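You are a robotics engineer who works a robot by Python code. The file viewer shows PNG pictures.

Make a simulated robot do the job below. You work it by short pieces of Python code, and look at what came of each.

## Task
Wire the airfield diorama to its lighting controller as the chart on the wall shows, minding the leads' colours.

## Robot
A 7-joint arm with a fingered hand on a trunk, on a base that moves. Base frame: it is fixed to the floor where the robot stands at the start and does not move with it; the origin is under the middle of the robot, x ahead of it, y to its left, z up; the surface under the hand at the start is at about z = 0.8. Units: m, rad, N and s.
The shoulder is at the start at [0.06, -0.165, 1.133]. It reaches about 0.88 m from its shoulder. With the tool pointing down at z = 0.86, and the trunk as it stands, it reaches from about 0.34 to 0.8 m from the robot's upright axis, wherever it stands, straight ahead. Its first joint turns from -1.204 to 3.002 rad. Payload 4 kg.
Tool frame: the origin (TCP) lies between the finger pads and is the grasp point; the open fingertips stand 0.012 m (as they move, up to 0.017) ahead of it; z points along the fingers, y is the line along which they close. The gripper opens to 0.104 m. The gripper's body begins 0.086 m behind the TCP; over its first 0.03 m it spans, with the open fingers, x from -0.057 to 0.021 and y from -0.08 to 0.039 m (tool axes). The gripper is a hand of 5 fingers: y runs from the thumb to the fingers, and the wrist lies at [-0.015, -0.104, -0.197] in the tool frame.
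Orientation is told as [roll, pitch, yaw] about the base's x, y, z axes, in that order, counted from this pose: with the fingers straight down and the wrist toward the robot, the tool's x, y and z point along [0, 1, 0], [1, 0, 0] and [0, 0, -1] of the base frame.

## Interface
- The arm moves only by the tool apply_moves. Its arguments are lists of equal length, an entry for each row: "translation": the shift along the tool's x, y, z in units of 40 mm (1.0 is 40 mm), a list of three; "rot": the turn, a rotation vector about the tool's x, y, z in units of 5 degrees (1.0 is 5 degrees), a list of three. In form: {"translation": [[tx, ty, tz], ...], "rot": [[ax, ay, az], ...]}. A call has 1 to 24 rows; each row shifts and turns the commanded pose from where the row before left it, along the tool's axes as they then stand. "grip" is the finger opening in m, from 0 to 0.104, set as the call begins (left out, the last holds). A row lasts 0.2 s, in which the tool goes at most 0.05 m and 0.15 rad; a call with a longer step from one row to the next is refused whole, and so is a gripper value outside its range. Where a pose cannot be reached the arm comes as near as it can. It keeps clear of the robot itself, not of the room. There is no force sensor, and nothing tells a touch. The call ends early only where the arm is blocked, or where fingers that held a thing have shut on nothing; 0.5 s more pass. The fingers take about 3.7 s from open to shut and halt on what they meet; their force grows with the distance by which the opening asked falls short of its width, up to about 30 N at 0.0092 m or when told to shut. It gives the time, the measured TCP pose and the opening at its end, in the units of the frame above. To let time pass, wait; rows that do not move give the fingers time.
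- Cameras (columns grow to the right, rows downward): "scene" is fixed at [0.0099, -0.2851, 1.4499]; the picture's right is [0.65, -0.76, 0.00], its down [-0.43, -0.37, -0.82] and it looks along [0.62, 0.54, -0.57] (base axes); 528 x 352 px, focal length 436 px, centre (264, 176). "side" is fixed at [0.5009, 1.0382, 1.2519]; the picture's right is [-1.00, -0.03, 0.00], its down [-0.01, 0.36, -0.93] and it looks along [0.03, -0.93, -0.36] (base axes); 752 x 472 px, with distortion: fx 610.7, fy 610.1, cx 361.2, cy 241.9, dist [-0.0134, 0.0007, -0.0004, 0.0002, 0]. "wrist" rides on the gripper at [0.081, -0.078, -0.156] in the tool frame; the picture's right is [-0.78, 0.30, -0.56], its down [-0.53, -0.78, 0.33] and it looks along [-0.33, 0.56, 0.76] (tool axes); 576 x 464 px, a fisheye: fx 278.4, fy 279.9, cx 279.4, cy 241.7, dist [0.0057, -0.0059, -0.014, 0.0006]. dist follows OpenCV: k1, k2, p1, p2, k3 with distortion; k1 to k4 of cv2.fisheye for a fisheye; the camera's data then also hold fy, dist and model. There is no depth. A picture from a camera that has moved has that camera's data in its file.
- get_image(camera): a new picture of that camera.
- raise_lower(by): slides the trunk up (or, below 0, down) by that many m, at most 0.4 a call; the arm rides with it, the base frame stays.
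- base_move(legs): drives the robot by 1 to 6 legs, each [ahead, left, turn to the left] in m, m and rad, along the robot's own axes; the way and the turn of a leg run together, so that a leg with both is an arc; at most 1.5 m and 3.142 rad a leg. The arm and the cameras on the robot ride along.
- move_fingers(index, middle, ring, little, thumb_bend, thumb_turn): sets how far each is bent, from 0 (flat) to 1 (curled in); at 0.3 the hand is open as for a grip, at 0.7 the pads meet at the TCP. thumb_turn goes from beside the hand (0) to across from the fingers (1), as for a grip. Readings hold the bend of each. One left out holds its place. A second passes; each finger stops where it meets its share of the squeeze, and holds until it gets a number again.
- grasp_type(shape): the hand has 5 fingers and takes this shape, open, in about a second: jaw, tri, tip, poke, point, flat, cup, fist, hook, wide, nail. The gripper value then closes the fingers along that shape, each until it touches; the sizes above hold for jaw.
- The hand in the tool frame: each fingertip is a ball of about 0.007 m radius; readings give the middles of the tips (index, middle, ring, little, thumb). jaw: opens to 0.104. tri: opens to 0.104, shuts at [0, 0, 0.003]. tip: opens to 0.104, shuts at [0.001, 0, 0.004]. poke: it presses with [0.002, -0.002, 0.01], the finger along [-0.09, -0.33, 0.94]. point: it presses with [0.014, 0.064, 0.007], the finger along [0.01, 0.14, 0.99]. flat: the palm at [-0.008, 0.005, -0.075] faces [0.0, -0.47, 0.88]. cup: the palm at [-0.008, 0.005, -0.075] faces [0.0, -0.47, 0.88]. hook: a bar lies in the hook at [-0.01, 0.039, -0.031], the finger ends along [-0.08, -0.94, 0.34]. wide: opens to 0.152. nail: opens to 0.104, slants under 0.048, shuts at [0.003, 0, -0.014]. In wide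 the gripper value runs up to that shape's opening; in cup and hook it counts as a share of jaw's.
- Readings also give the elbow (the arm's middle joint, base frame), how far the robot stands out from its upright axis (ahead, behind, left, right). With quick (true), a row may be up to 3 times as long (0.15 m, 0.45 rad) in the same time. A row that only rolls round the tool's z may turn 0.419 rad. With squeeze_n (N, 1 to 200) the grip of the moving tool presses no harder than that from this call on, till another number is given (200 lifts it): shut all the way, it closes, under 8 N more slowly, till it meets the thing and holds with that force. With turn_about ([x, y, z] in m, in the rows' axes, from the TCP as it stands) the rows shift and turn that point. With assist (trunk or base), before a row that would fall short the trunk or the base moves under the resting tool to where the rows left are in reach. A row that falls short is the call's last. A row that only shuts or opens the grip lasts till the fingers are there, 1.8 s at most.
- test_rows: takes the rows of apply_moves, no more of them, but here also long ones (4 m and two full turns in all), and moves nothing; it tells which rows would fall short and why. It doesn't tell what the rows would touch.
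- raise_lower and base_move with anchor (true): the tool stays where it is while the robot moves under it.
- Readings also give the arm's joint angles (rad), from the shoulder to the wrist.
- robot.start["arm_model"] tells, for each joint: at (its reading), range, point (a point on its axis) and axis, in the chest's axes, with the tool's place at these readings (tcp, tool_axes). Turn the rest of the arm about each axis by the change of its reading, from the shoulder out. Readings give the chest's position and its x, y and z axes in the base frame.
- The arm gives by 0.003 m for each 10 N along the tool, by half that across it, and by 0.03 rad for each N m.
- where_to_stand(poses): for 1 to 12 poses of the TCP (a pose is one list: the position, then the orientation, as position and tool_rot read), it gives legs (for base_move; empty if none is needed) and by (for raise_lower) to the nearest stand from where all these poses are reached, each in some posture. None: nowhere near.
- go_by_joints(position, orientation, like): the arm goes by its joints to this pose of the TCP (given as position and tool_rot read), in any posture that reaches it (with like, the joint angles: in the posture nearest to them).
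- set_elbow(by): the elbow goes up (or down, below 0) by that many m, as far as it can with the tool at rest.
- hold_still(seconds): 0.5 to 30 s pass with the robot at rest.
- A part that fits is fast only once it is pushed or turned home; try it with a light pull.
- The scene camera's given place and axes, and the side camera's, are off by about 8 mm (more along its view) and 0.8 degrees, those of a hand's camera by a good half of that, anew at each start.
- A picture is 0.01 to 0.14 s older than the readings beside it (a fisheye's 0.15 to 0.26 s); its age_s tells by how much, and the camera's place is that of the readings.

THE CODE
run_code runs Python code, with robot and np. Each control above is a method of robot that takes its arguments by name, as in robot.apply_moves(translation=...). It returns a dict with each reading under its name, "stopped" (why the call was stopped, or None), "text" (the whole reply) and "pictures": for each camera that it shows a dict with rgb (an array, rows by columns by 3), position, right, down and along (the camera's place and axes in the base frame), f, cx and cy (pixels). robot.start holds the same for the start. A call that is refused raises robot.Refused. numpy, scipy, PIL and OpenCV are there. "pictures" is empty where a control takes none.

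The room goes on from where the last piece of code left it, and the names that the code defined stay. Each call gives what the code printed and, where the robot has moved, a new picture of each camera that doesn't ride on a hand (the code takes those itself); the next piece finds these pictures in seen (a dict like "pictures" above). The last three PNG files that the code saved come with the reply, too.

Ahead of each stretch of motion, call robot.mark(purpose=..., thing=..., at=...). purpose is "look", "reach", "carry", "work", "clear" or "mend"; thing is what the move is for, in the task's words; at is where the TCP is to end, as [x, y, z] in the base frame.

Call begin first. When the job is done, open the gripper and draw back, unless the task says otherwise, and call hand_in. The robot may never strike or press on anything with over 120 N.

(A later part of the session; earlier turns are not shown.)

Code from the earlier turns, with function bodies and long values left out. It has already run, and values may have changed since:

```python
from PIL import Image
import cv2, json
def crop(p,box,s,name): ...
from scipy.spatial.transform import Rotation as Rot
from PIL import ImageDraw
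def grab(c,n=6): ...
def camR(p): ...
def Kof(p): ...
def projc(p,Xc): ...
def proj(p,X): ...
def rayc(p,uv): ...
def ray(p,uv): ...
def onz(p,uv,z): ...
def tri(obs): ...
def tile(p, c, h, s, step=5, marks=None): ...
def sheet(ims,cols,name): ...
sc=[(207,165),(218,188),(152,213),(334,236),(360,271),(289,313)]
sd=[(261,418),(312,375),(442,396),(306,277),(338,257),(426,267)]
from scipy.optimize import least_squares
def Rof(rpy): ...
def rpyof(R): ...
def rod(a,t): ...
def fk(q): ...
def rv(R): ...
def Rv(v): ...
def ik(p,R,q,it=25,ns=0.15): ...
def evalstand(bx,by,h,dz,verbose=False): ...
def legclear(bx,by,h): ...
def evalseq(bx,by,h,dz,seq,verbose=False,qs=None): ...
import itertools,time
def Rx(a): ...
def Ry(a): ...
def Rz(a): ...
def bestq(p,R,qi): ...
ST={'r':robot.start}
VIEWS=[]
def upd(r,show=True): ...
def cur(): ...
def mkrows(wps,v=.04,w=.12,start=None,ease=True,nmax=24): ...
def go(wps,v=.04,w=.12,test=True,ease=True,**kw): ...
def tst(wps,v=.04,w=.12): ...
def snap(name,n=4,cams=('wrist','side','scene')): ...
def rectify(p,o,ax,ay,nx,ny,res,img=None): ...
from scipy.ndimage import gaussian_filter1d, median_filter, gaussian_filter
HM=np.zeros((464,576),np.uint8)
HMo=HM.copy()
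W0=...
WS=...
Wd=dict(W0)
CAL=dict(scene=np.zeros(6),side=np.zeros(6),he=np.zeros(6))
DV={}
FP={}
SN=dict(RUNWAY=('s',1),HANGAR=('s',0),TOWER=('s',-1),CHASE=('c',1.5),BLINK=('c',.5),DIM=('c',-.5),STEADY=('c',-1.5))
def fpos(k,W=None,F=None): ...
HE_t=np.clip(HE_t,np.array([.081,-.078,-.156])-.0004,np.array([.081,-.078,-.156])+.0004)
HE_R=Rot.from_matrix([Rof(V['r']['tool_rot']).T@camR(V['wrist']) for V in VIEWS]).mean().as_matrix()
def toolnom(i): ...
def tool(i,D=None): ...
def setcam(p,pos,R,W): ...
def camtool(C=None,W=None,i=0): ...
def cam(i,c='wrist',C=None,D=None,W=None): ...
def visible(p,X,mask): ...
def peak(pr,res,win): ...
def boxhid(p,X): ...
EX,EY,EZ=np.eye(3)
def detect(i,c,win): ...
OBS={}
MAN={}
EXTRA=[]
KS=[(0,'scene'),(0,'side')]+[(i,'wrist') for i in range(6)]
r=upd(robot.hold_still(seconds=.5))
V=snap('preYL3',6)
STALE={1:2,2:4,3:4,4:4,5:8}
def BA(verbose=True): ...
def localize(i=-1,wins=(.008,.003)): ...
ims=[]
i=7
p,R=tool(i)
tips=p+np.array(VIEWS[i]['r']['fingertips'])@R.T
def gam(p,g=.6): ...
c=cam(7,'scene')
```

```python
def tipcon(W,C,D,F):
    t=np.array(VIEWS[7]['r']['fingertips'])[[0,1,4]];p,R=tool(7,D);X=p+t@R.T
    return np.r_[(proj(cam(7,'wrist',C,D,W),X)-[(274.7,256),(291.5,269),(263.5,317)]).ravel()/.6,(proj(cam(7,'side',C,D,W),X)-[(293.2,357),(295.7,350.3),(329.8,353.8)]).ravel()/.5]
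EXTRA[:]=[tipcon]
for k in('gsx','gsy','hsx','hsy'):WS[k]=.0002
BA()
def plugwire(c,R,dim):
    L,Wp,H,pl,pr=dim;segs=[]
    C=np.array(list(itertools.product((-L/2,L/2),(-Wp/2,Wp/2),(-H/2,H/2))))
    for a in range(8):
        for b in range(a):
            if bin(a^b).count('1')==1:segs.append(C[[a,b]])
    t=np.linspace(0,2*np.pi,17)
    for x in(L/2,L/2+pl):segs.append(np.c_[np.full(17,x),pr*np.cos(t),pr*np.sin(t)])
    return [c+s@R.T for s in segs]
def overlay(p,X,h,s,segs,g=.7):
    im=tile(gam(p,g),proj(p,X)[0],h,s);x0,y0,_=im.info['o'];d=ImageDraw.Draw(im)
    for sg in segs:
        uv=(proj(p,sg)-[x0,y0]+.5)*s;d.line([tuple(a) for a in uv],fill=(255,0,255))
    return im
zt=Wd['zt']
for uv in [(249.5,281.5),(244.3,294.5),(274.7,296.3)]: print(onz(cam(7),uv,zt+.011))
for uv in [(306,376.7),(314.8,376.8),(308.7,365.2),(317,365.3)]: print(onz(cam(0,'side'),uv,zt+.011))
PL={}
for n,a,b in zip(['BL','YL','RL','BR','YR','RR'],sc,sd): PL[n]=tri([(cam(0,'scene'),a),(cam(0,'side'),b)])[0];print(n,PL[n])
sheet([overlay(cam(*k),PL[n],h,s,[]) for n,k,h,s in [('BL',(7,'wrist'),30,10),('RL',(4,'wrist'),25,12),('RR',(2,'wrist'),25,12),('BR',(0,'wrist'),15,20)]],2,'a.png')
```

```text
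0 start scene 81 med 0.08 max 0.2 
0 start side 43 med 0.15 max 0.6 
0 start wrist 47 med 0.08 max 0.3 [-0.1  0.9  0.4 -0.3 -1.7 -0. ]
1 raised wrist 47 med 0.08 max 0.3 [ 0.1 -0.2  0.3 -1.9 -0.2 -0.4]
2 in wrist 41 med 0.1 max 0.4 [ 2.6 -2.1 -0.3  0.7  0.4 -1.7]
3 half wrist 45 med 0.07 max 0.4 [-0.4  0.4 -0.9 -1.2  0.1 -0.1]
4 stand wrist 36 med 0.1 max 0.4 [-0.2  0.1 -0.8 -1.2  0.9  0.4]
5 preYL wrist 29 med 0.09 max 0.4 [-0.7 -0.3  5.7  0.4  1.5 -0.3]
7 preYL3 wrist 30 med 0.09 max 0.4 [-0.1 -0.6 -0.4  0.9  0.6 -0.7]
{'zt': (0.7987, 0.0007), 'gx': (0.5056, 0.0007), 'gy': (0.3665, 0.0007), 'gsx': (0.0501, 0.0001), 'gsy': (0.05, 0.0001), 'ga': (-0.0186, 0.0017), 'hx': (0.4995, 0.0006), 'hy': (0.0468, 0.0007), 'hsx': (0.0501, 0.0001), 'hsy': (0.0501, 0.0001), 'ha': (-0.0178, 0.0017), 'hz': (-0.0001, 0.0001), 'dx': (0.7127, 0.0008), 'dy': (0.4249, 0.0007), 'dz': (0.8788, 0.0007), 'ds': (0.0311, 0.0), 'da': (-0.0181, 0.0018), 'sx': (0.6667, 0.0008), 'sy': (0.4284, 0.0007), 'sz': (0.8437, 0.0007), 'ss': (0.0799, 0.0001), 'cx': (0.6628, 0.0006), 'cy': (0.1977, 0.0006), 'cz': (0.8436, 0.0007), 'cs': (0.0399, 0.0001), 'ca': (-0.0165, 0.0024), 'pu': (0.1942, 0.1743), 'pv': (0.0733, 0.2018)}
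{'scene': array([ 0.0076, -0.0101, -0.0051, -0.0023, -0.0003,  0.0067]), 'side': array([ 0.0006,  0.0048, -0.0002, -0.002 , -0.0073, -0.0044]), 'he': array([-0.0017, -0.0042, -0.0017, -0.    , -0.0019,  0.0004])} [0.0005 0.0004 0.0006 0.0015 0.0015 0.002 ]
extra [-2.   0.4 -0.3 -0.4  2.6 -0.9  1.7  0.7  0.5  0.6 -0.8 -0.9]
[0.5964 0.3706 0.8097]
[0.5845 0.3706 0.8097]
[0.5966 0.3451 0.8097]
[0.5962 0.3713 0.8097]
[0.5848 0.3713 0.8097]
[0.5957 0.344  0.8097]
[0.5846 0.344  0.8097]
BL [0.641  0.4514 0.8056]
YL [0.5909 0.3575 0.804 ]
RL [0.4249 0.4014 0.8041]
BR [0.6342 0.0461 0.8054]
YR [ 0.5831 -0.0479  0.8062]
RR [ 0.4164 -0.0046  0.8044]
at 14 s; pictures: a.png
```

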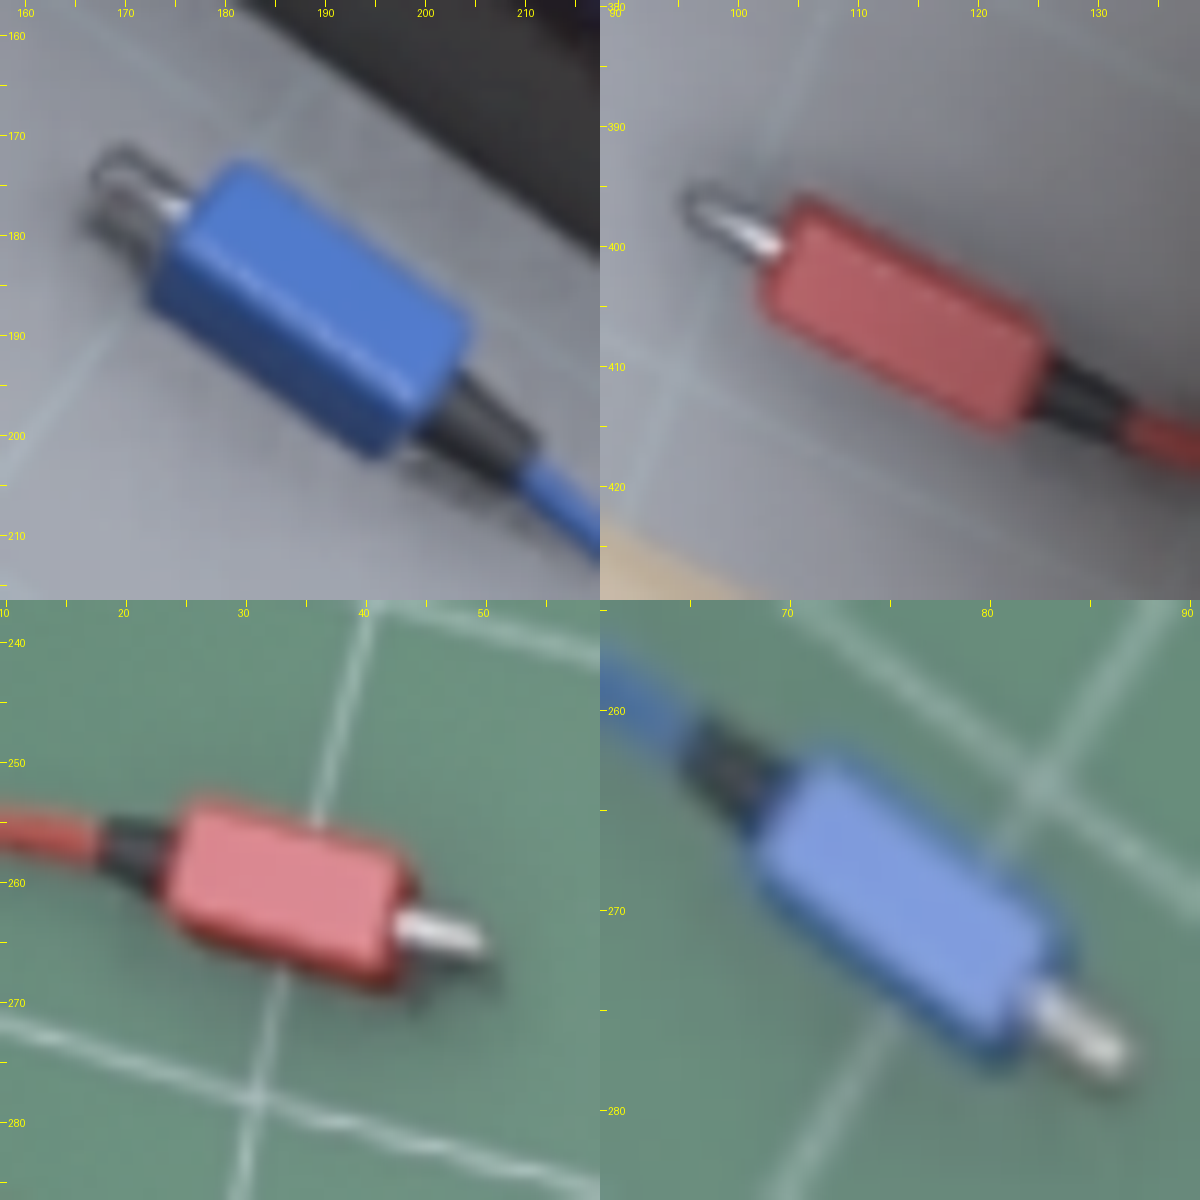

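```python
from scipy.spatial import ConvexHull
DIM=[.026,.012,.011,.011,.0025]
rng=np.random.default_rng(0);SPH=np.array([v for v in itertools.product((-1,-.5,0,.5,1),repeat=3) if max(map(abs,v))==1]);SPH=SPH/np.linalg.norm(SPH,axis=1)[:,None]
COR=np.array(list(itertools.product((-1,1),repeat=3)))
def bodypts(dim,r=.0013): return (COR[:,None]*(np.array(dim[:3])/2-r)+r*SPH[None]).reshape(-1,3)
def cyl(x0,x1,r):
    t=np.linspace(0,2*np.pi,16,endpoint=False);return np.r_[np.c_[np.full(16,x0),r*np.cos(t),r*np.sin(t)],np.c_[np.full(16,x1),r*np.cos(t),r*np.sin(t)]]
def sdist(uv,pix):
    E=ConvexHull(uv).equations;return (pix@E[:,:2].T+E[:,2]).max(1)
def chroma(rgb,col):
    f=rgb.astype(float);R,G,B=f[...,0],f[...,1],f[...,2];s=f.sum(-1)/3+8
    return dict(B=(B-np.maximum(R,G))/s,Y=(np.minimum(R,G)-B)/s,R=(R-np.maximum(G,B))/s)[col]
def silterm(p,c,R,col,occ=(),dim=None):
    dim=dim or DIM;uv=proj(p,c+bodypts(dim)@R.T);a=np.floor(uv.min(0)-4).astype(int);b=np.ceil(uv.max(0)+4).astype(int)
    xx,yy=np.meshgrid(np.arange(a[0],b[0]),np.arange(a[1],b[1]));pix=np.c_[xx.ravel(),yy.ravel()]
    v=chroma(p['rgb'][pix[:,1],pix[:,0]],col);d=sdist(uv,pix);ok=abs(d)<4
    for o in [c+cyl(dim[0]/2,dim[0]/2+dim[3],.003)@R.T,c+cyl(-dim[0]/2,-.035,.004)@R.T]+list(occ): ok&=sdist(proj(p,o),pix)>1
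    hi=np.percentile(v[ok&(d<-1)],35);lo=np.median(v[ok&(d>1.5)]);m=np.clip((v[ok]-lo)/(hi-lo),0,1);pix=pix[ok]
    return lambda c,R,dim=dim:1/(1+np.exp(sdist(proj(p,c+bodypts(dim)@R.T),pix)/.42))-m
def fitflat(cams,c,yaw,col,fitdim=False,occ=()):
    x=np.r_[c[:2],yaw,DIM[:3]] if fitdim else np.r_[c[:2],yaw]
    def un(x):
        dim=list(x[3:])+DIM[3:] if fitdim else DIM;return np.r_[x[:2],Wd['zt']+dim[2]/2],Rz(x[2]),dim
    for it in range(3):
        c,R,dim=un(x);T=[silterm(p,c,R,col,occ,dim) for p in cams]
        s=least_squares(lambda x:np.concatenate([t(*un(x)) for t in T]),x,x_scale='jac',loss='soft_l1',f_scale=.3);x=s.x
    return x,np.sqrt(np.mean(s.fun**2)).round(3)
PV=dict(BL=[3,4,5,7],YL=[3,4],RL=[4],BR=[0,2],YR=[0,2],RR=[0,2,3]);PP={}
for n in PL:
    x,e=fitflat([cam(0,'side'),cam(0,'scene')]+[cam(i) for i in PV[n]],PL[n],np.pi/2*(1 if n[1]=='L' else -1),n[0],True);print(n,x,e);PP[n]=(np.r_[x[:2],Wd['zt']+x[5]/2],x[2])
sheet([overlay(cam(*k),PL[n],h,s,plugwire(PP[n][0],Rz(PP[n][1]),DIM)) for n,k,h,s in [('BL',(7,'wrist'),25,10),('RL',(4,'wrist'),25,10),('RR',(2,'wrist'),25,10),('BR',(0,'wrist'),14,18),('YL',(7,'wrist'),25,10),('BL',(0,'side'),21,12)]],3,'a.png')
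```

```text
BL [0.6416 0.4511 1.5552 0.0251 0.0105 0.0125] 0.059
YL [0.5905 0.3579 1.535  0.0242 0.0112 0.0126] 0.087
RL [0.424  0.4013 1.5519 0.0242 0.0112 0.0126] 0.084
BR [ 0.6348  0.0465 -1.5818  0.0243  0.0124  0.0119] 0.085
YR [ 0.583  -0.0469 -1.5947  0.0261  0.0142  0.0113] 0.103
RR [ 0.4165 -0.0033 -1.5794  0.0246  0.0123  0.0127] 0.073
at 14 s; pictures: a.png
```

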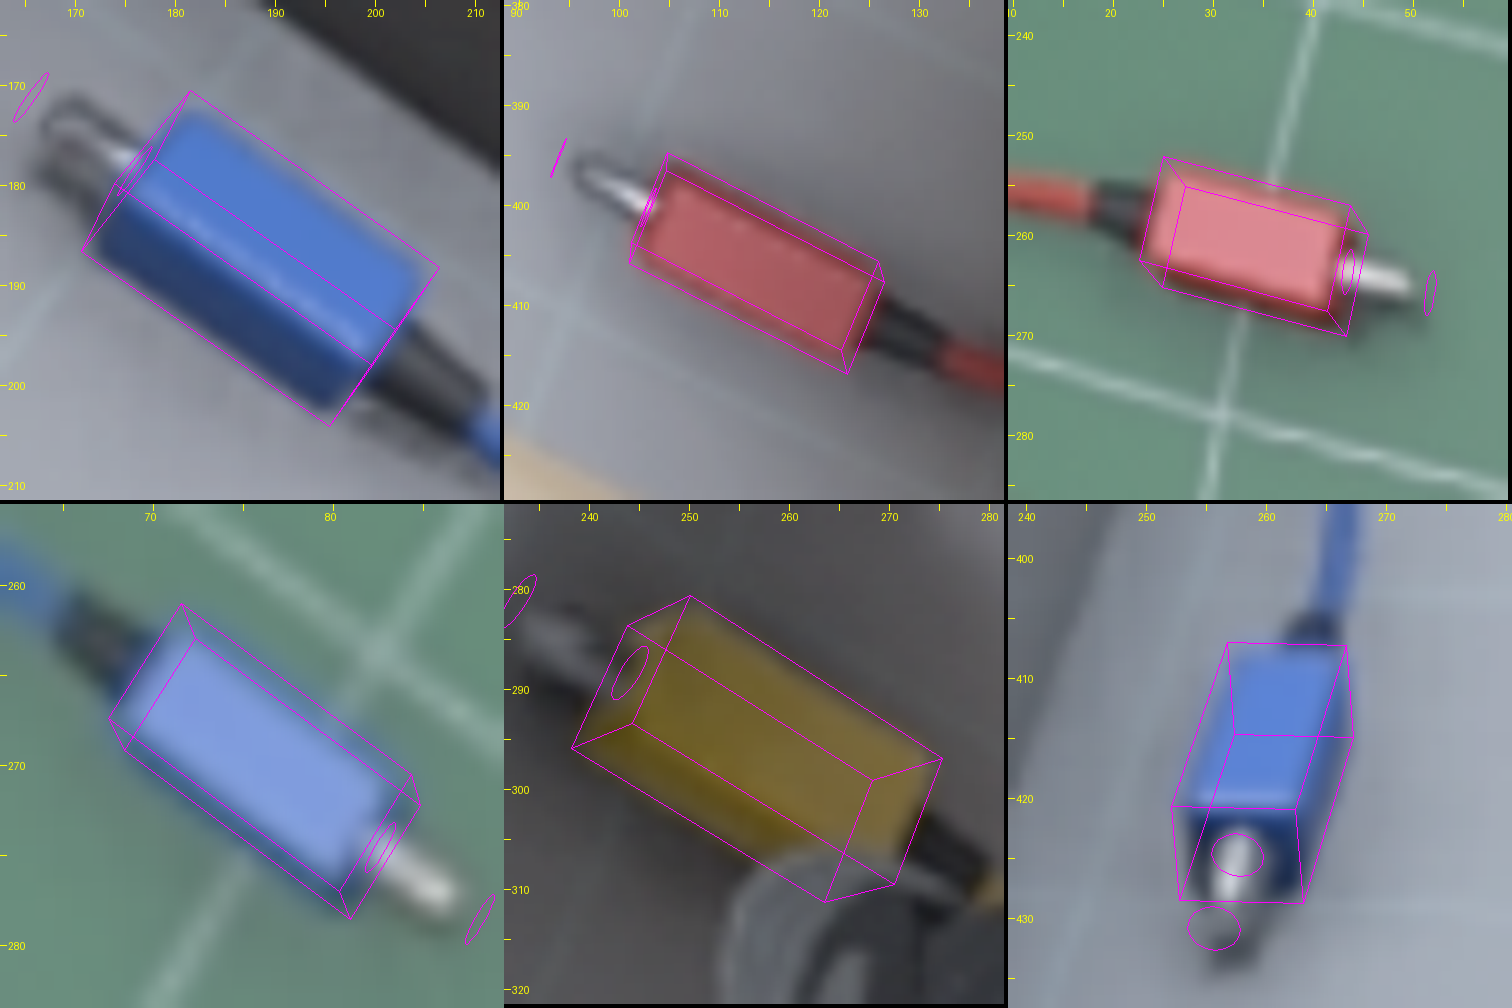

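```python
DIM=[.024,.011,.012,.010,.0024]
p,R=tool(7)
for a,b in [((279.7,335),(301.5,213.5)),((285.8,351.4),(278.7,235.2)),((336.3,343.8),(264.8,321.8))]:
    X,e=tri([(cam(7,'side'),a),(cam(7),b)]);print(R.T@(X-p),e)
def Rgrasp(head,lean,roll=0.):
    # plug frame (x pin, z up) -> tool orientation
    return Rz(head)@Rx(roll)@Ry(-lean)@np.diag([1,-1,-1.])
def go(wps,v=.04,w=.12,ease=True,settle=2,start=None,**kw):
    T,A=mkrows(wps,v,w,ease=ease,start=start);T+=[[0,0,0]]*settle;A+=[[0,0,0]]*settle; assert len(T)<=24,len(T)
    r=robot.apply_moves(translation=T,rot=A,**kw); return upd(r)
LEAN=np.radians(22);HD=Wd['da']
Rg=Rgrasp(1.55,LEAN);print(Rg,rpyof(Rg))
S={n:fpos(k) for n,k in SN.items()};print(S)
for roll in (0,.15,.3):
    tst([([.5905,.354,.812],Rg),([.55,.46,.87],Rgrasp(.6,LEAN,roll/2)),([.58,.508,.85],Rgrasp(HD,LEAN,roll)),([.655,.508,.847],Rgrasp(HD,LEAN,roll))],v=.05,w=.15)
```

```text
[ 0.0176  0.0369 -0.0333] [array([-0.1, -0.2]), array([-0.4,  0.2])]
[ 0.0166  0.0303 -0.0091] [array([0.1, 0.1]), array([ 0.1, -0.1])]
[ 0.0078 -0.0327 -0.0159] [array([0.1, 0. ]), array([ 0.1, -0.2])]
[[ 0.0193  0.9998  0.0078]
 [ 0.927  -0.0208  0.3745]
 [ 0.3746  0.     -0.9272]] [ 0.384  -0.     -0.0208]
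{'RUNWAY': array([0.6682, 0.5082, 0.8437]), 'HANGAR': array([0.6667, 0.4284, 0.8437]), 'TOWER': array([0.6653, 0.3485, 0.8437]), 'CHASE': array([0.6637, 0.2575, 0.8436]), 'BLINK': array([0.6631, 0.2176, 0.8436]), 'DIM': array([0.6624, 0.1777, 0.8436]), 'STEADY': array([0.6618, 0.1378, 0.8436])}
16 every row is in reach
fingertips at the last pose, as now bent (base frame): [[0.664, 0.486, 0.848], [0.647, 0.486, 0.842], [0.611, 0.515, 0.89], [0.597, 0.517, 0.892], [0.656, 0.531, 0.846]]
16 every row is in reach
fingertips at the last pose, as now bent (base frame): [[0.664, 0.486, 0.845], [0.648, 0.487, 0.839], [0.611, 0.509, 0.891], [0.597, 0.51, 0.893], [0.656, 0.531, 0.849]]
16 every row is in reach
fingertips at the last pose, as now bent (base frame): [[0.664, 0.487, 0.842], [0.647, 0.489, 0.836], [0.611, 0.503, 0.891], [0.597, 0.504, 0.893], [0.656, 0.531, 0.853]]
at 14 s; pictures: scene, side
```

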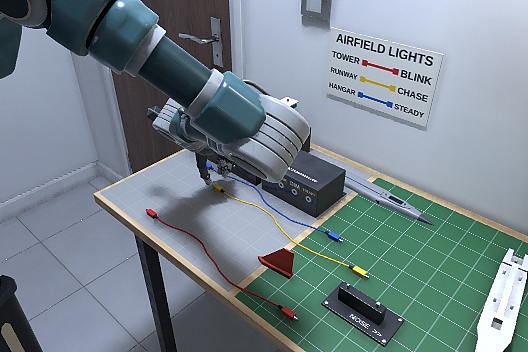

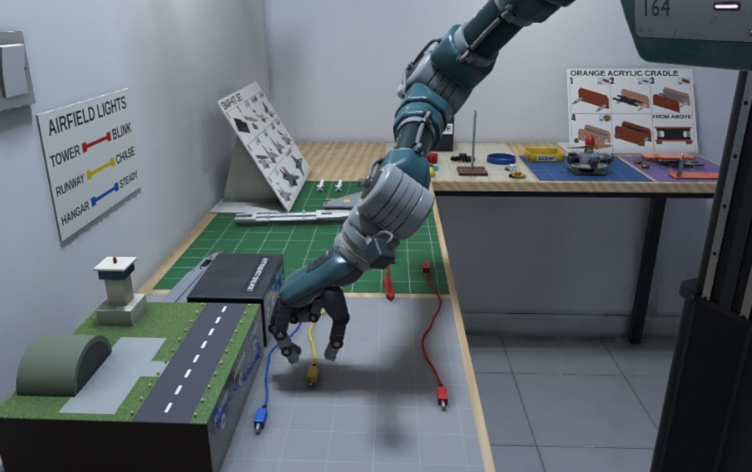

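```python
robot.mark(purpose='reach',thing='yellow lead, left plug',at=[.5905,.353,.810])
r=upd(robot.grasp_type(shape='tip'));print(r['fingertips'],r['bend'])
r=go([([.5905,.353,.826],Rg)],v=.02,w=.07,grip=.026,settle=3);print(r['fingertips'],r['bend'])
V=snap('overYL',6);p,R=localize()
tips=p+np.array(r['fingertips'])@R.T;print(tips)
c=cam(-1);tile(gam(c),proj(c,p)[0],(50,50),10,marks=proj(c,tips)).save('a.png')
c=cam(-1,'side');tile(gam(c),proj(c,p+[0,0,.01])[0],(50,50),10,marks=proj(c,tips)).save('b.png')
```

```text
stopped: None | t 14.9 pos [0.589, 0.3628, 0.8432] rot [0.001, -0.003, -0.001] grip 0.093 q [0.269, 0.915, -1.072, 1.974, -0.009, -1.241, 1.59]
[[0.0009, 0.0576, 0.0019], [-0.0086, -0.0034, -0.0425], [-0.0252, -0.0062, -0.0547], [-0.0367, -0.0074, -0.0624], [-0.0003, -0.0581, 0.0023]] [0.31, 0.9, 0.95, 0.96, 0.33, 0.97]
stopped: None | t 17.3 pos [0.5913, 0.3526, 0.8271] rot [0.38, 0.002, -0.015] grip 0.0266 q [0.065, 1.044, -0.948, 1.899, -0.154, -0.714, 1.93]
[[0.0001, 0.0204, 0.0039], [-0.0091, -0.004, -0.0468], [-0.0252, -0.0062, -0.0547], [-0.0365, -0.0076, -0.0619], [0.0, -0.0206, 0.0036]] [0.6, 0.93, 0.95, 0.96, 0.6, 1.0]
view 8 n 25 med 0.13 bad 0 d [-1.2 -1.   0.3 -0.   0.6  0.3] tool [0.5893 0.3517 0.8272] [ 0.3787  0.0018 -0.0152]
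[[0.6098 0.3529 0.8236]
 [0.585  0.326  0.8674]
 [0.5825 0.3081 0.8688]
 [0.581  0.295  0.8713]
 [0.5688 0.3533 0.8239]]
at 17 s; pictures: scene, side, a.png, b.png
```

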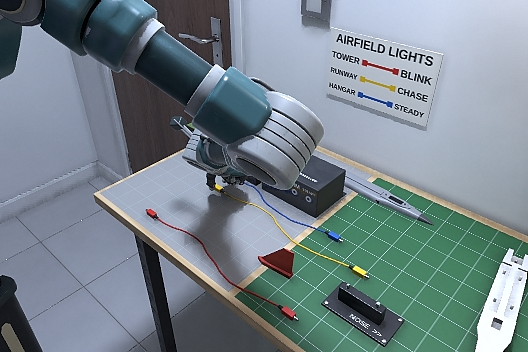

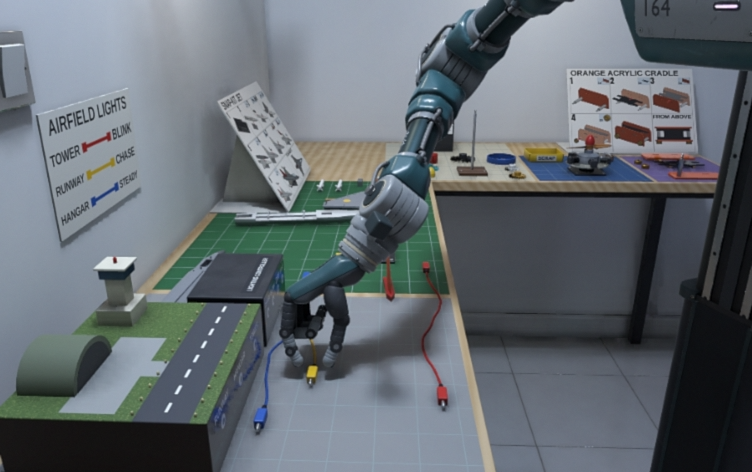

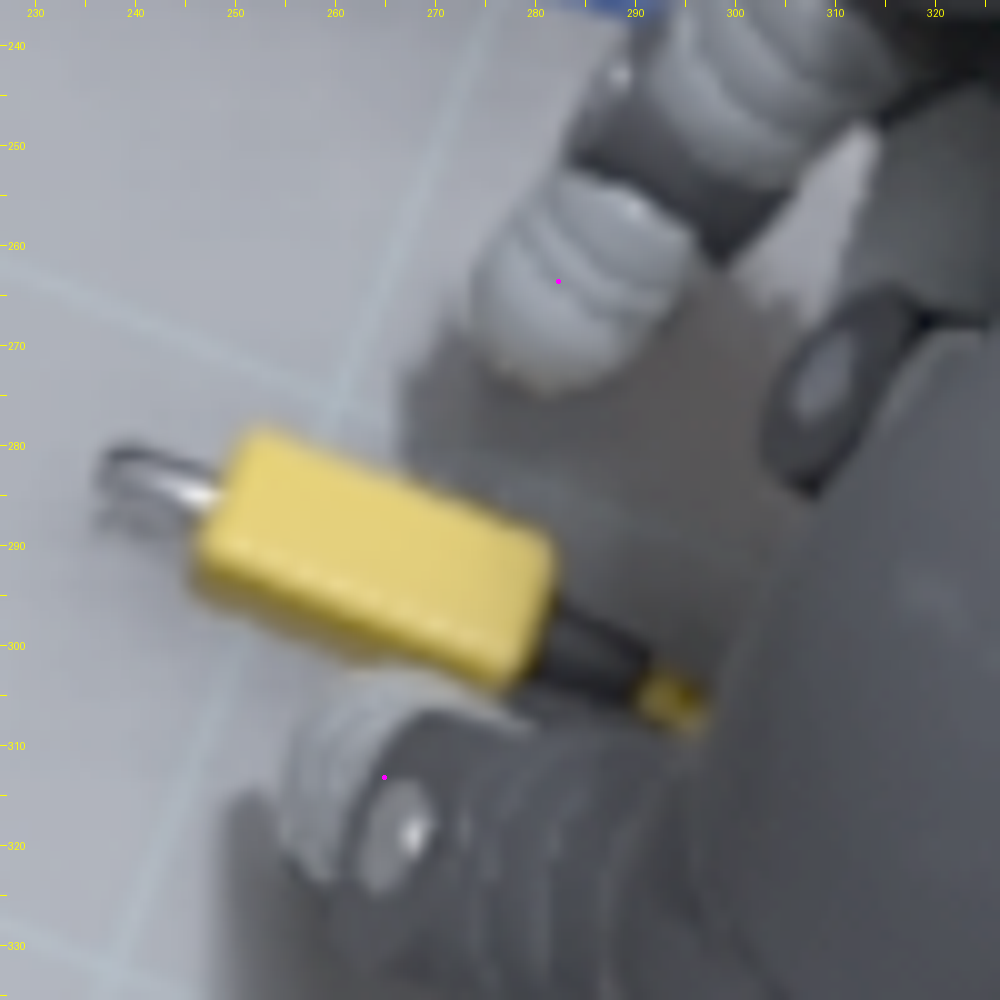

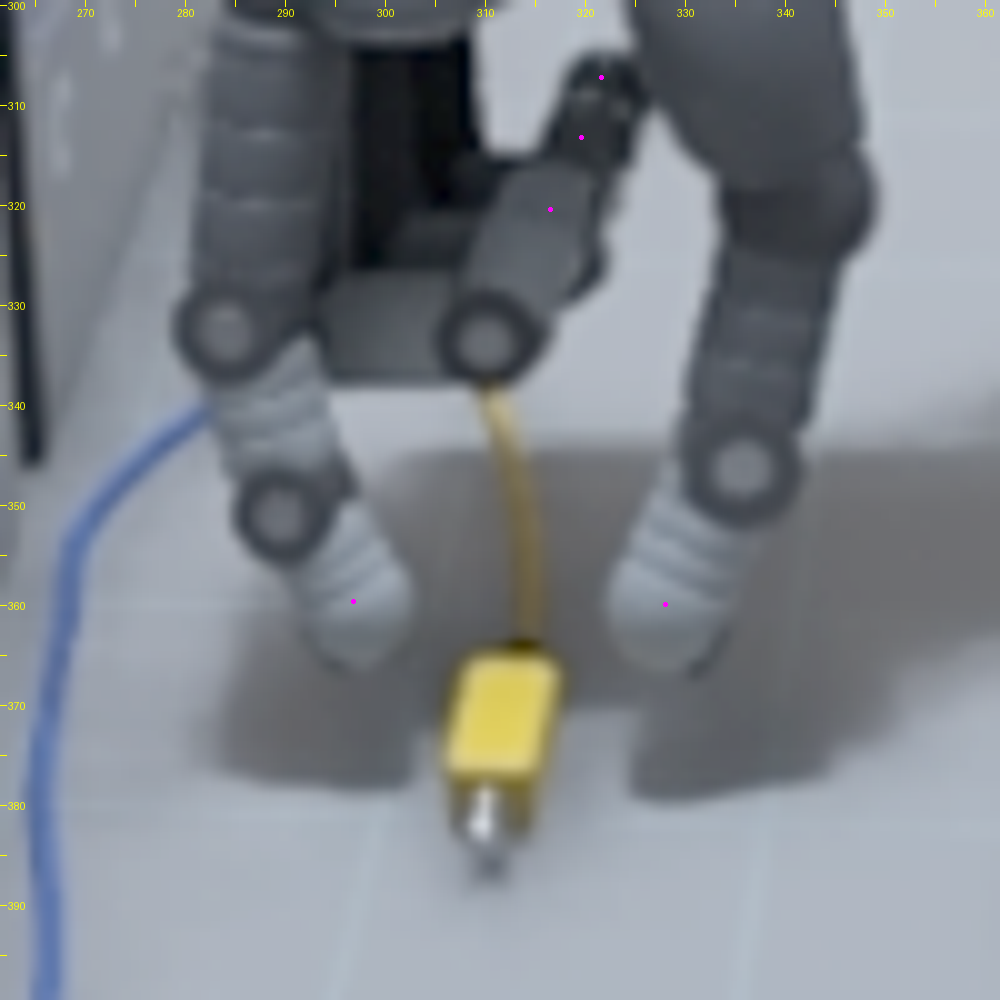

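```python
r=go([([.5905,.3545,.8104],Rg)],v=.008,start=(p,R),settle=1)
V=snap('atYL',4);p,R=localize();print(p+np.array(r['fingertips'])[[0,4]]@R.T-[0,0,Wd['zt']])
def still(n=1,**kw): return upd(robot.apply_moves(translation=[[0,0,0]]*n,rot=[[0,0,0]]*n,**kw))
def show(i=-1,segs=(),X=None,h=40,s=10,name='a.png',g=.6):
    p,R=tool(i%len(VIEWS));X=p if X is None else X
    sheet([overlay(cam(i),X,h,s,segs,g),overlay(cam(i,'side'),X,h*5//8,s*8//5,segs,g)],2,name)
if abs(p[2]-.8104)<.0012:
    r=still(grip=0.);print(r['fingertips'])
    V=snap('gripYL',4);p,R=localize()
show()
```

```text
stopped: None | t 18.8 pos [0.5919, 0.356, 0.8132] rot [0.393, 0.003, -0.024] grip 0.0271 q [0.075, 1.009, -0.965, 1.841, -0.187, -0.682, 1.962]
view 9 n 25 med 0.1 bad 0 d [-1.1 -1.4  0.3 -0.6  0.7  1.3] tool [0.5903 0.3548 0.8122] [ 0.392   0.003  -0.0227]
[[0.6107 0.356  0.0099]
 [0.5704 0.3558 0.0099]]
at 19 s; pictures: scene, side, a.png
```

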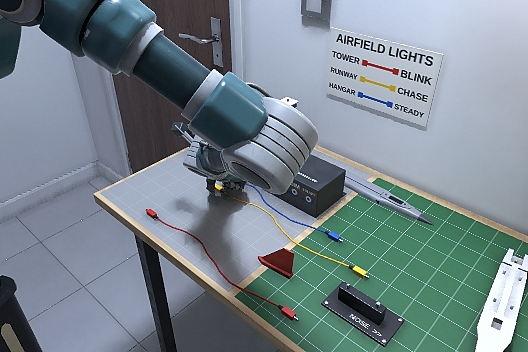

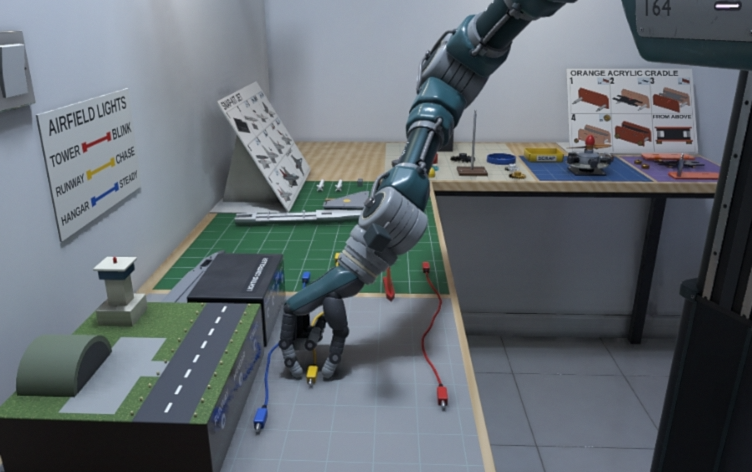

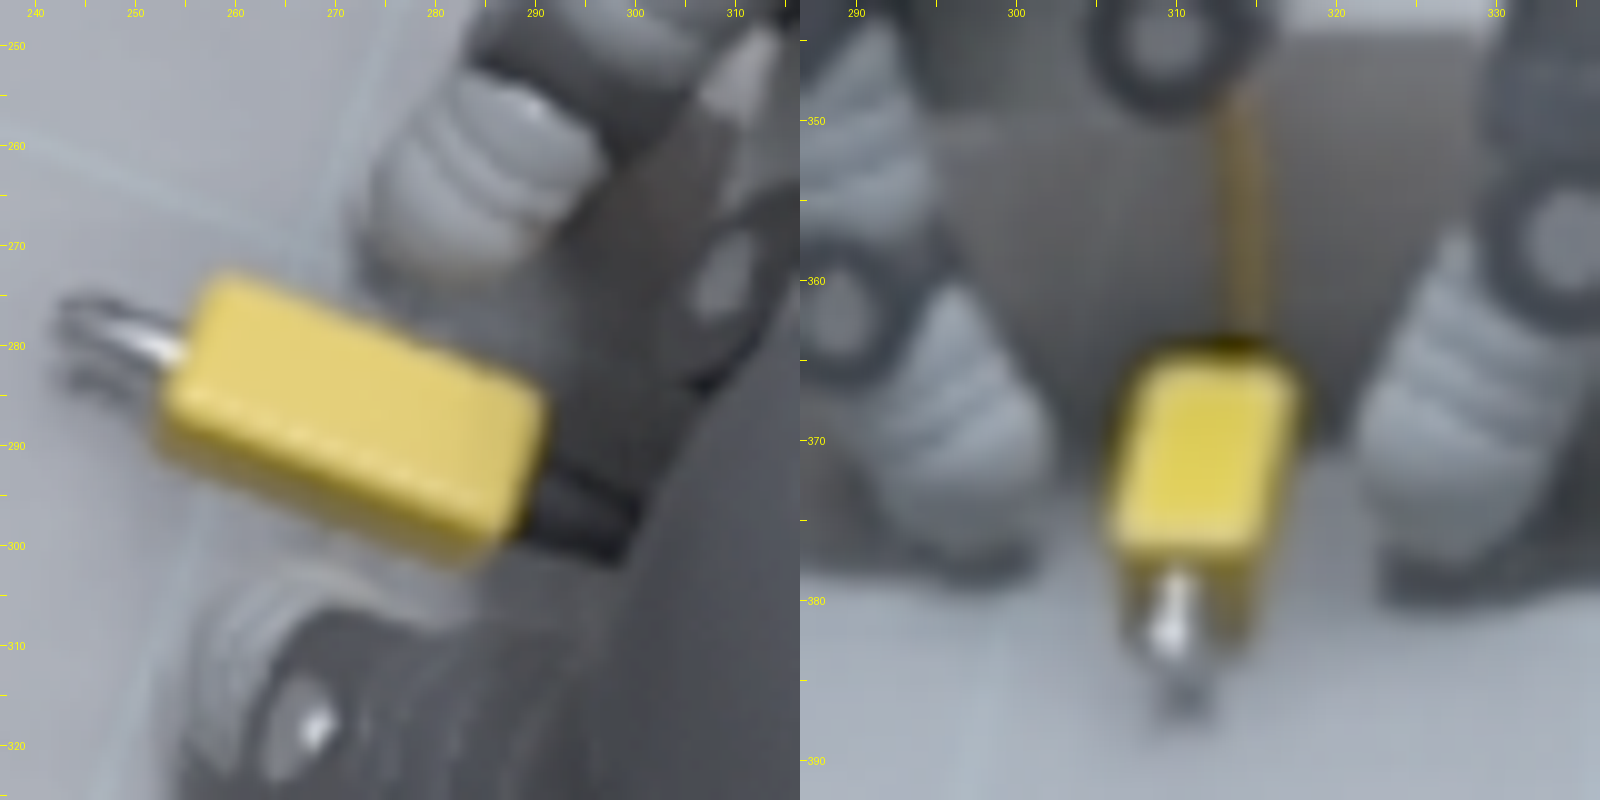

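```python
r=still(grip=0.);print(r['fingertips'],r['bend']);print(r['text'])
V=snap('gripYL',4);p,R=localize();print(p+np.array(r['fingertips'])[[0,4]]@R.T-[0,0,Wd['zt']])
show()
```

```text
stopped: None | t 20.8 pos [0.59, 0.3572, 0.8124] rot [0.393, 0.004, -0.024] grip 0.0038 q [0.073, 1.007, -0.967, 1.841, -0.187, -0.682, 1.963]
[[0.0019, 0.006, 0.0036], [-0.0088, -0.005, -0.0526], [-0.025, -0.0072, -0.061], [-0.0359, -0.0092, -0.0672], [0.0008, -0.0141, 0.0031]] [0.7, 0.97, 0.99, 1.0, 0.65, 1.0]
t: 20.8
position: [0.59, 0.3572, 0.8124]
tool_rot: [0.393, 0.004, -0.024]
grip_width: 0.0038
shape: tip
bend: [0.7, 0.97, 0.99, 1.0, 0.65, 1.0]
fingertips: [[0.0019, 0.006, 0.0036], [-0.0088, -0.005, -0.0526], [-0.025, -0.0072, -0.061], [-0.0359, -0.0092, -0.0672], [0.0008, -0.0141, 0.0031]]
joint angles: [0.073, 1.007, -0.967, 1.841, -0.187, -0.682, 1.963]
elbow: [0.381, 0.021, 1.1611]
joints allow a turn about the tool's z of: [2.443, -5.411]
trunk travel left (down, up): [-0.848, 0.062]
robot x, y, heading: [0.1294, 0.3974, 0.389]
stands out: [0.439, 0.24, 0.24, 0.525]
chest position: [0.1341, 0.3928, 1.3534]
chest axes: [[0.9239, 0.3827, -0.0003], [-0.3827, 0.9239, 0.0028], [0.0014, -0.0024, 1.0]]
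view 10 n 24 med 0.1 bad 0 d [-0.9 -0.7  0.1  1.1  1.   2. ] tool [0.5896 0.3558 0.812 ] [ 0.3939  0.005  -0.0218]
[[0.5956 0.3588 0.0106]
 [0.5755 0.358  0.0107]]
at 21 s; pictures: scene, side, a.png
```

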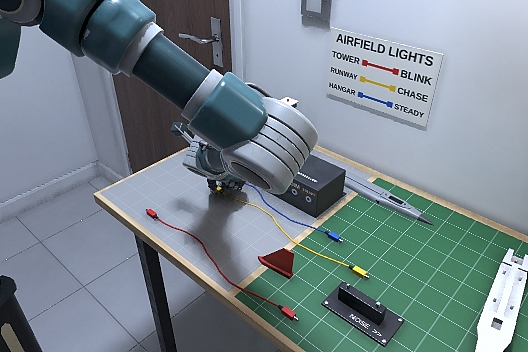

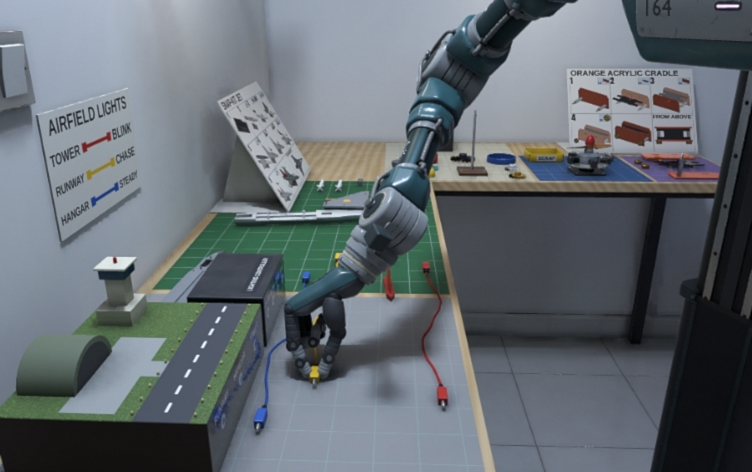

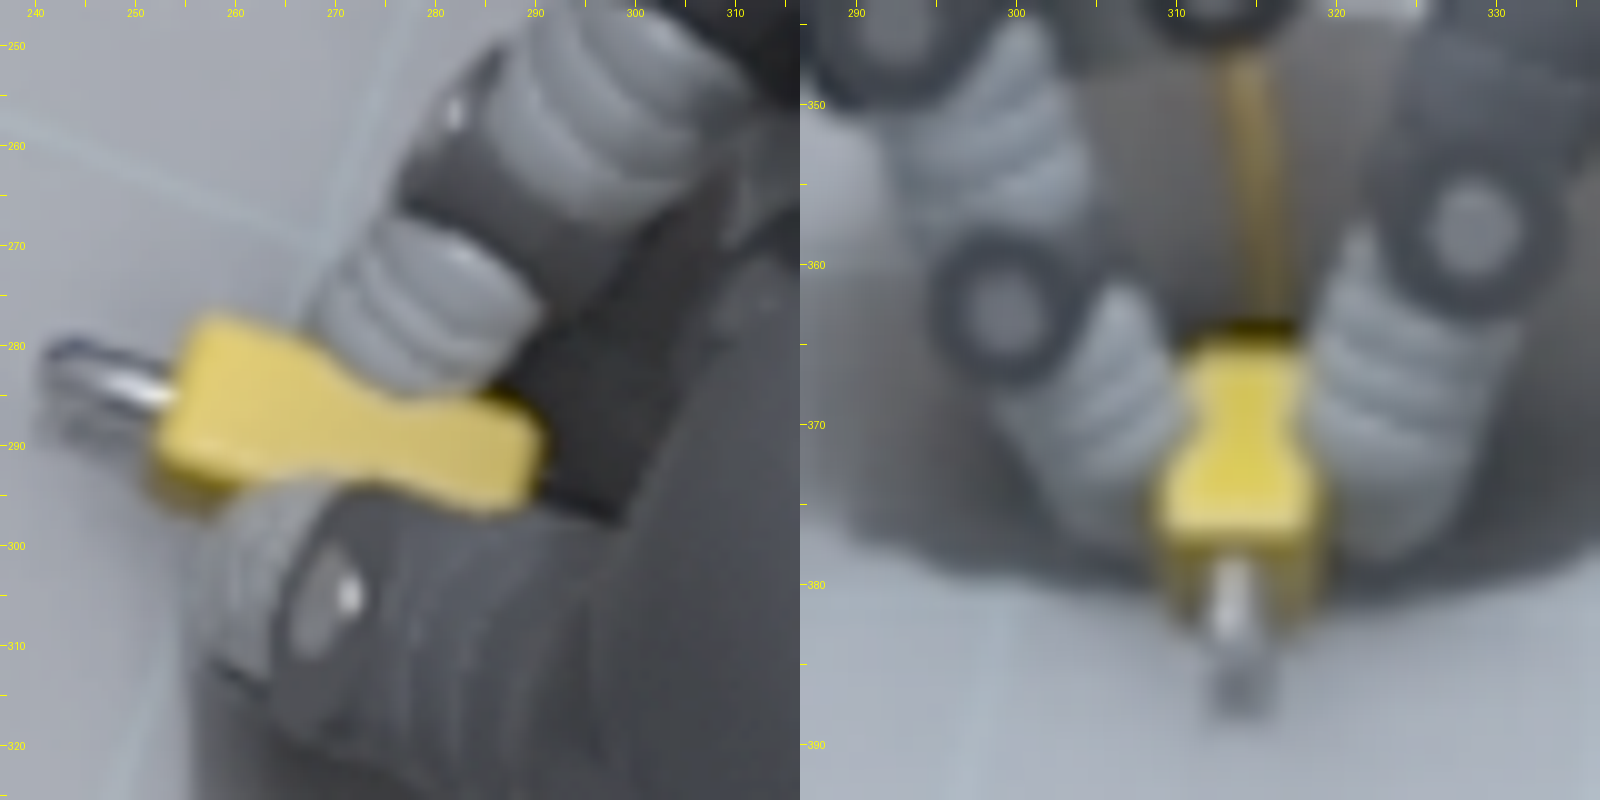

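```python
robot.mark(purpose='carry',thing='yellow lead, left plug to RUNWAY',at=[.635,.504,.851])
r=go([(p+[-.003,.003,.025],R)],v=.008,start=(p,R),settle=2);print(r['fingertips'])
V=snap('liftYL',6);p,R=localize()
def occl(i):
    p,R=tool(i);t=np.array(VIEWS[i]['r']['fingertips']);o=[]
    for c,d,rr in[(t[0],[.002,.014,-.011],.0075),(t[4],[0,-.012,-.018],.0085),(t[4]+[0,-.012,-.018],[0,-.012,-.035],.0095)]:
        o.append(p+np.r_[c+SPH*rr,c+d+SPH*(rr+.001)]@R.T)
    return o
def fithand(i,c,Rp,col,cams=('wrist','side'),sig=(.004,.15)):
    i%=len(VIEWS);x=np.zeros(6);un=lambda x:(c+x[:3],Rv(x[3:])@Rp)
    for it in range(3):
        T=[silterm(cam(i,k),*un(x),col,occl(i)) for k in cams]
        s=least_squares(lambda x:np.concatenate([t(*un(x)) for t in T]+[.3*x/np.repeat(sig,3)]),x,x_scale=np.repeat([.001,.05],3),loss='soft_l1',f_scale=.3);x=s.x
    c,Rp=un(x);p,R=tool(i);print('plug',c,'rpy',Rot.from_matrix(Rp).as_euler('xyz'),'rms',np.sqrt(np.mean(s.fun**2)).round(3),'in hand',R.T@(c-p),'pin dir',R.T@Rp[:,0])
    return c,Rp
c,Rp=fithand(10,np.array([.586,.358,.8047]),Rz(1.58),'Y')
p1,R1=tool(10);IH=(R1.T@(c-p1),R1.T@Rp)
c,Rp=fithand(-1,p+R@IH[0],R@IH[1],'Y')
show(-1,plugwire(c,Rp,DIM),c)
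```

```text
stopped: None | t 22.3 pos [0.5871, 0.3591, 0.8335] rot [0.391, 0.002, -0.025] grip 0.0062 q [0.075, 1.044, -0.956, 1.923, -0.15, -0.737, 1.943]
[[0.0005, 0.0071, 0.0038], [-0.0096, -0.0023, -0.059], [-0.0252, -0.004, -0.0661], [-0.0368, -0.0052, -0.0711], [-0.0001, -0.0137, 0.0024]]
view 11 n 25 med 0.11 bad 0 d [ 0.2 -0.7  1.1  0.4  0.1  1.1] tool [0.5875 0.3582 0.8343] [ 0.3907  0.0021 -0.0242]
Traceback (most recent call last):
  File "code24", line 17, in <module>
    c,Rp=fithand(10,np.array([.586,.358,.8047]),Rz(1.58),'Y')
         ~~~~~~~^^^^^^^^^^^^^^^^^^^^^^^^^^^^^^^^^^^^^^^^^^^^^
  File "code24", line 13, in fithand
    T=[silterm(cam(i,k),*un(x),col,occl(i)) for k in cams]
       ~~~~~~~^^^^^^^^^^^^^^^^^^^^^^^^^^^^^
  File "code19", line 19, in silterm
    hi=np.percentile(v[ok&(d<-1)],35);lo=np.median(v[ok&(d>1.5)]);m=np.clip((v[ok]-lo)/(hi-lo),0,1);pix=pix[ok]
IndexError: index -1 is out of bounds for axis 0 with size 0
at 22 s; pictures: scene, side
```

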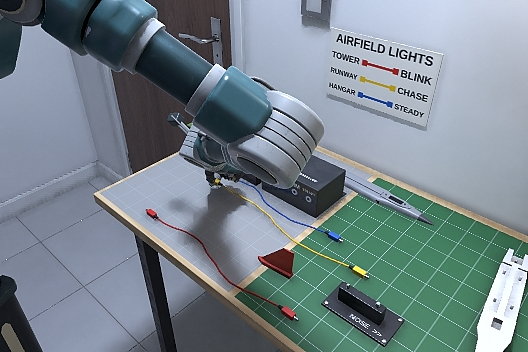

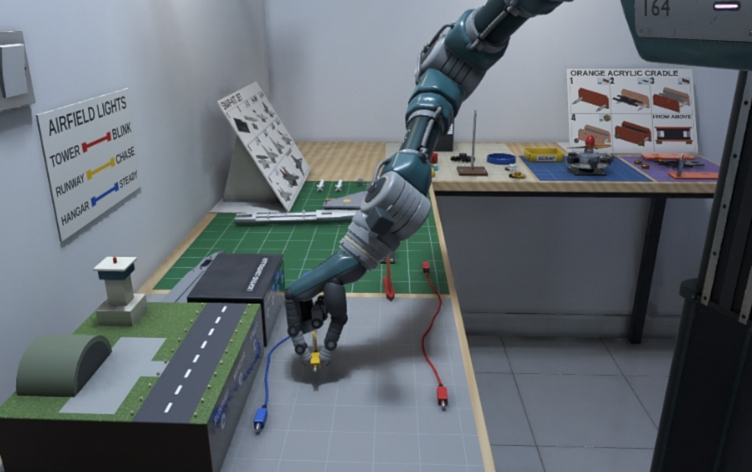

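```python
def silterm(p,c,R,col,occ=(),dim=None):
    dim=dim or DIM;uv=proj(p,c+bodypts(dim)@R.T);a=np.floor(uv.min(0)-4).astype(int);b=np.ceil(uv.max(0)+4).astype(int)
    xx,yy=np.meshgrid(np.arange(a[0],b[0]),np.arange(a[1],b[1]));pix=np.c_[xx.ravel(),yy.ravel()]
    v=chroma(p['rgb'][pix[:,1],pix[:,0]],col);d=sdist(uv,pix);ok=abs(d)<4
    for o in [c+cyl(dim[0]/2,dim[0]/2+dim[3],.003)@R.T,c+cyl(-dim[0]/2,-.035,.004)@R.T]+list(occ): ok&=sdist(proj(p,o),pix)>.5
    if ok.sum()<5 or (v[d<0]>.3).sum()<3 or (ok&(d>1.5)).sum()<3: return lambda c,R,dim=None:np.zeros(0)
    hi=np.percentile(v[(d<0)&(v>.3)],50);lo=min(.1,np.median(v[ok&(d>1.5)]));m=np.clip((v[ok]-lo)/(hi-lo),0,1);pix=pix[ok]
    return lambda c,R,dim=dim:1/(1+np.exp(sdist(proj(p,c+bodypts(dim)@R.T),pix)/.42))-m
c,Rp=fithand(10,np.array([.586,.358,.8047]),Rz(1.58),'Y')
show(10,plugwire(c,Rp,DIM),c,name='b.png')
p1,R1=tool(10);IH=(R1.T@(c-p1),R1.T@Rp)
c,Rp=fithand(-1,p+R@IH[0],R@IH[1],'Y')
show(-1,plugwire(c,Rp,DIM),c)
```

```text
plug [0.5868 0.3595 0.8083] rpy [-0.0899 -0.0721  1.7424] rms 0.229 in hand [ 0.0019 -0.0028  0.0048] pin dir [ 0.9311 -0.1921  0.31  ]
plug [0.5851 0.361  0.8295] rpy [-0.0582 -0.0466  1.7605] rms 0.159 in hand [ 0.0007 -0.0025  0.0055] pin dir [ 0.9202 -0.2122  0.3291]
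at 22 s; pictures: b.png, a.png
```

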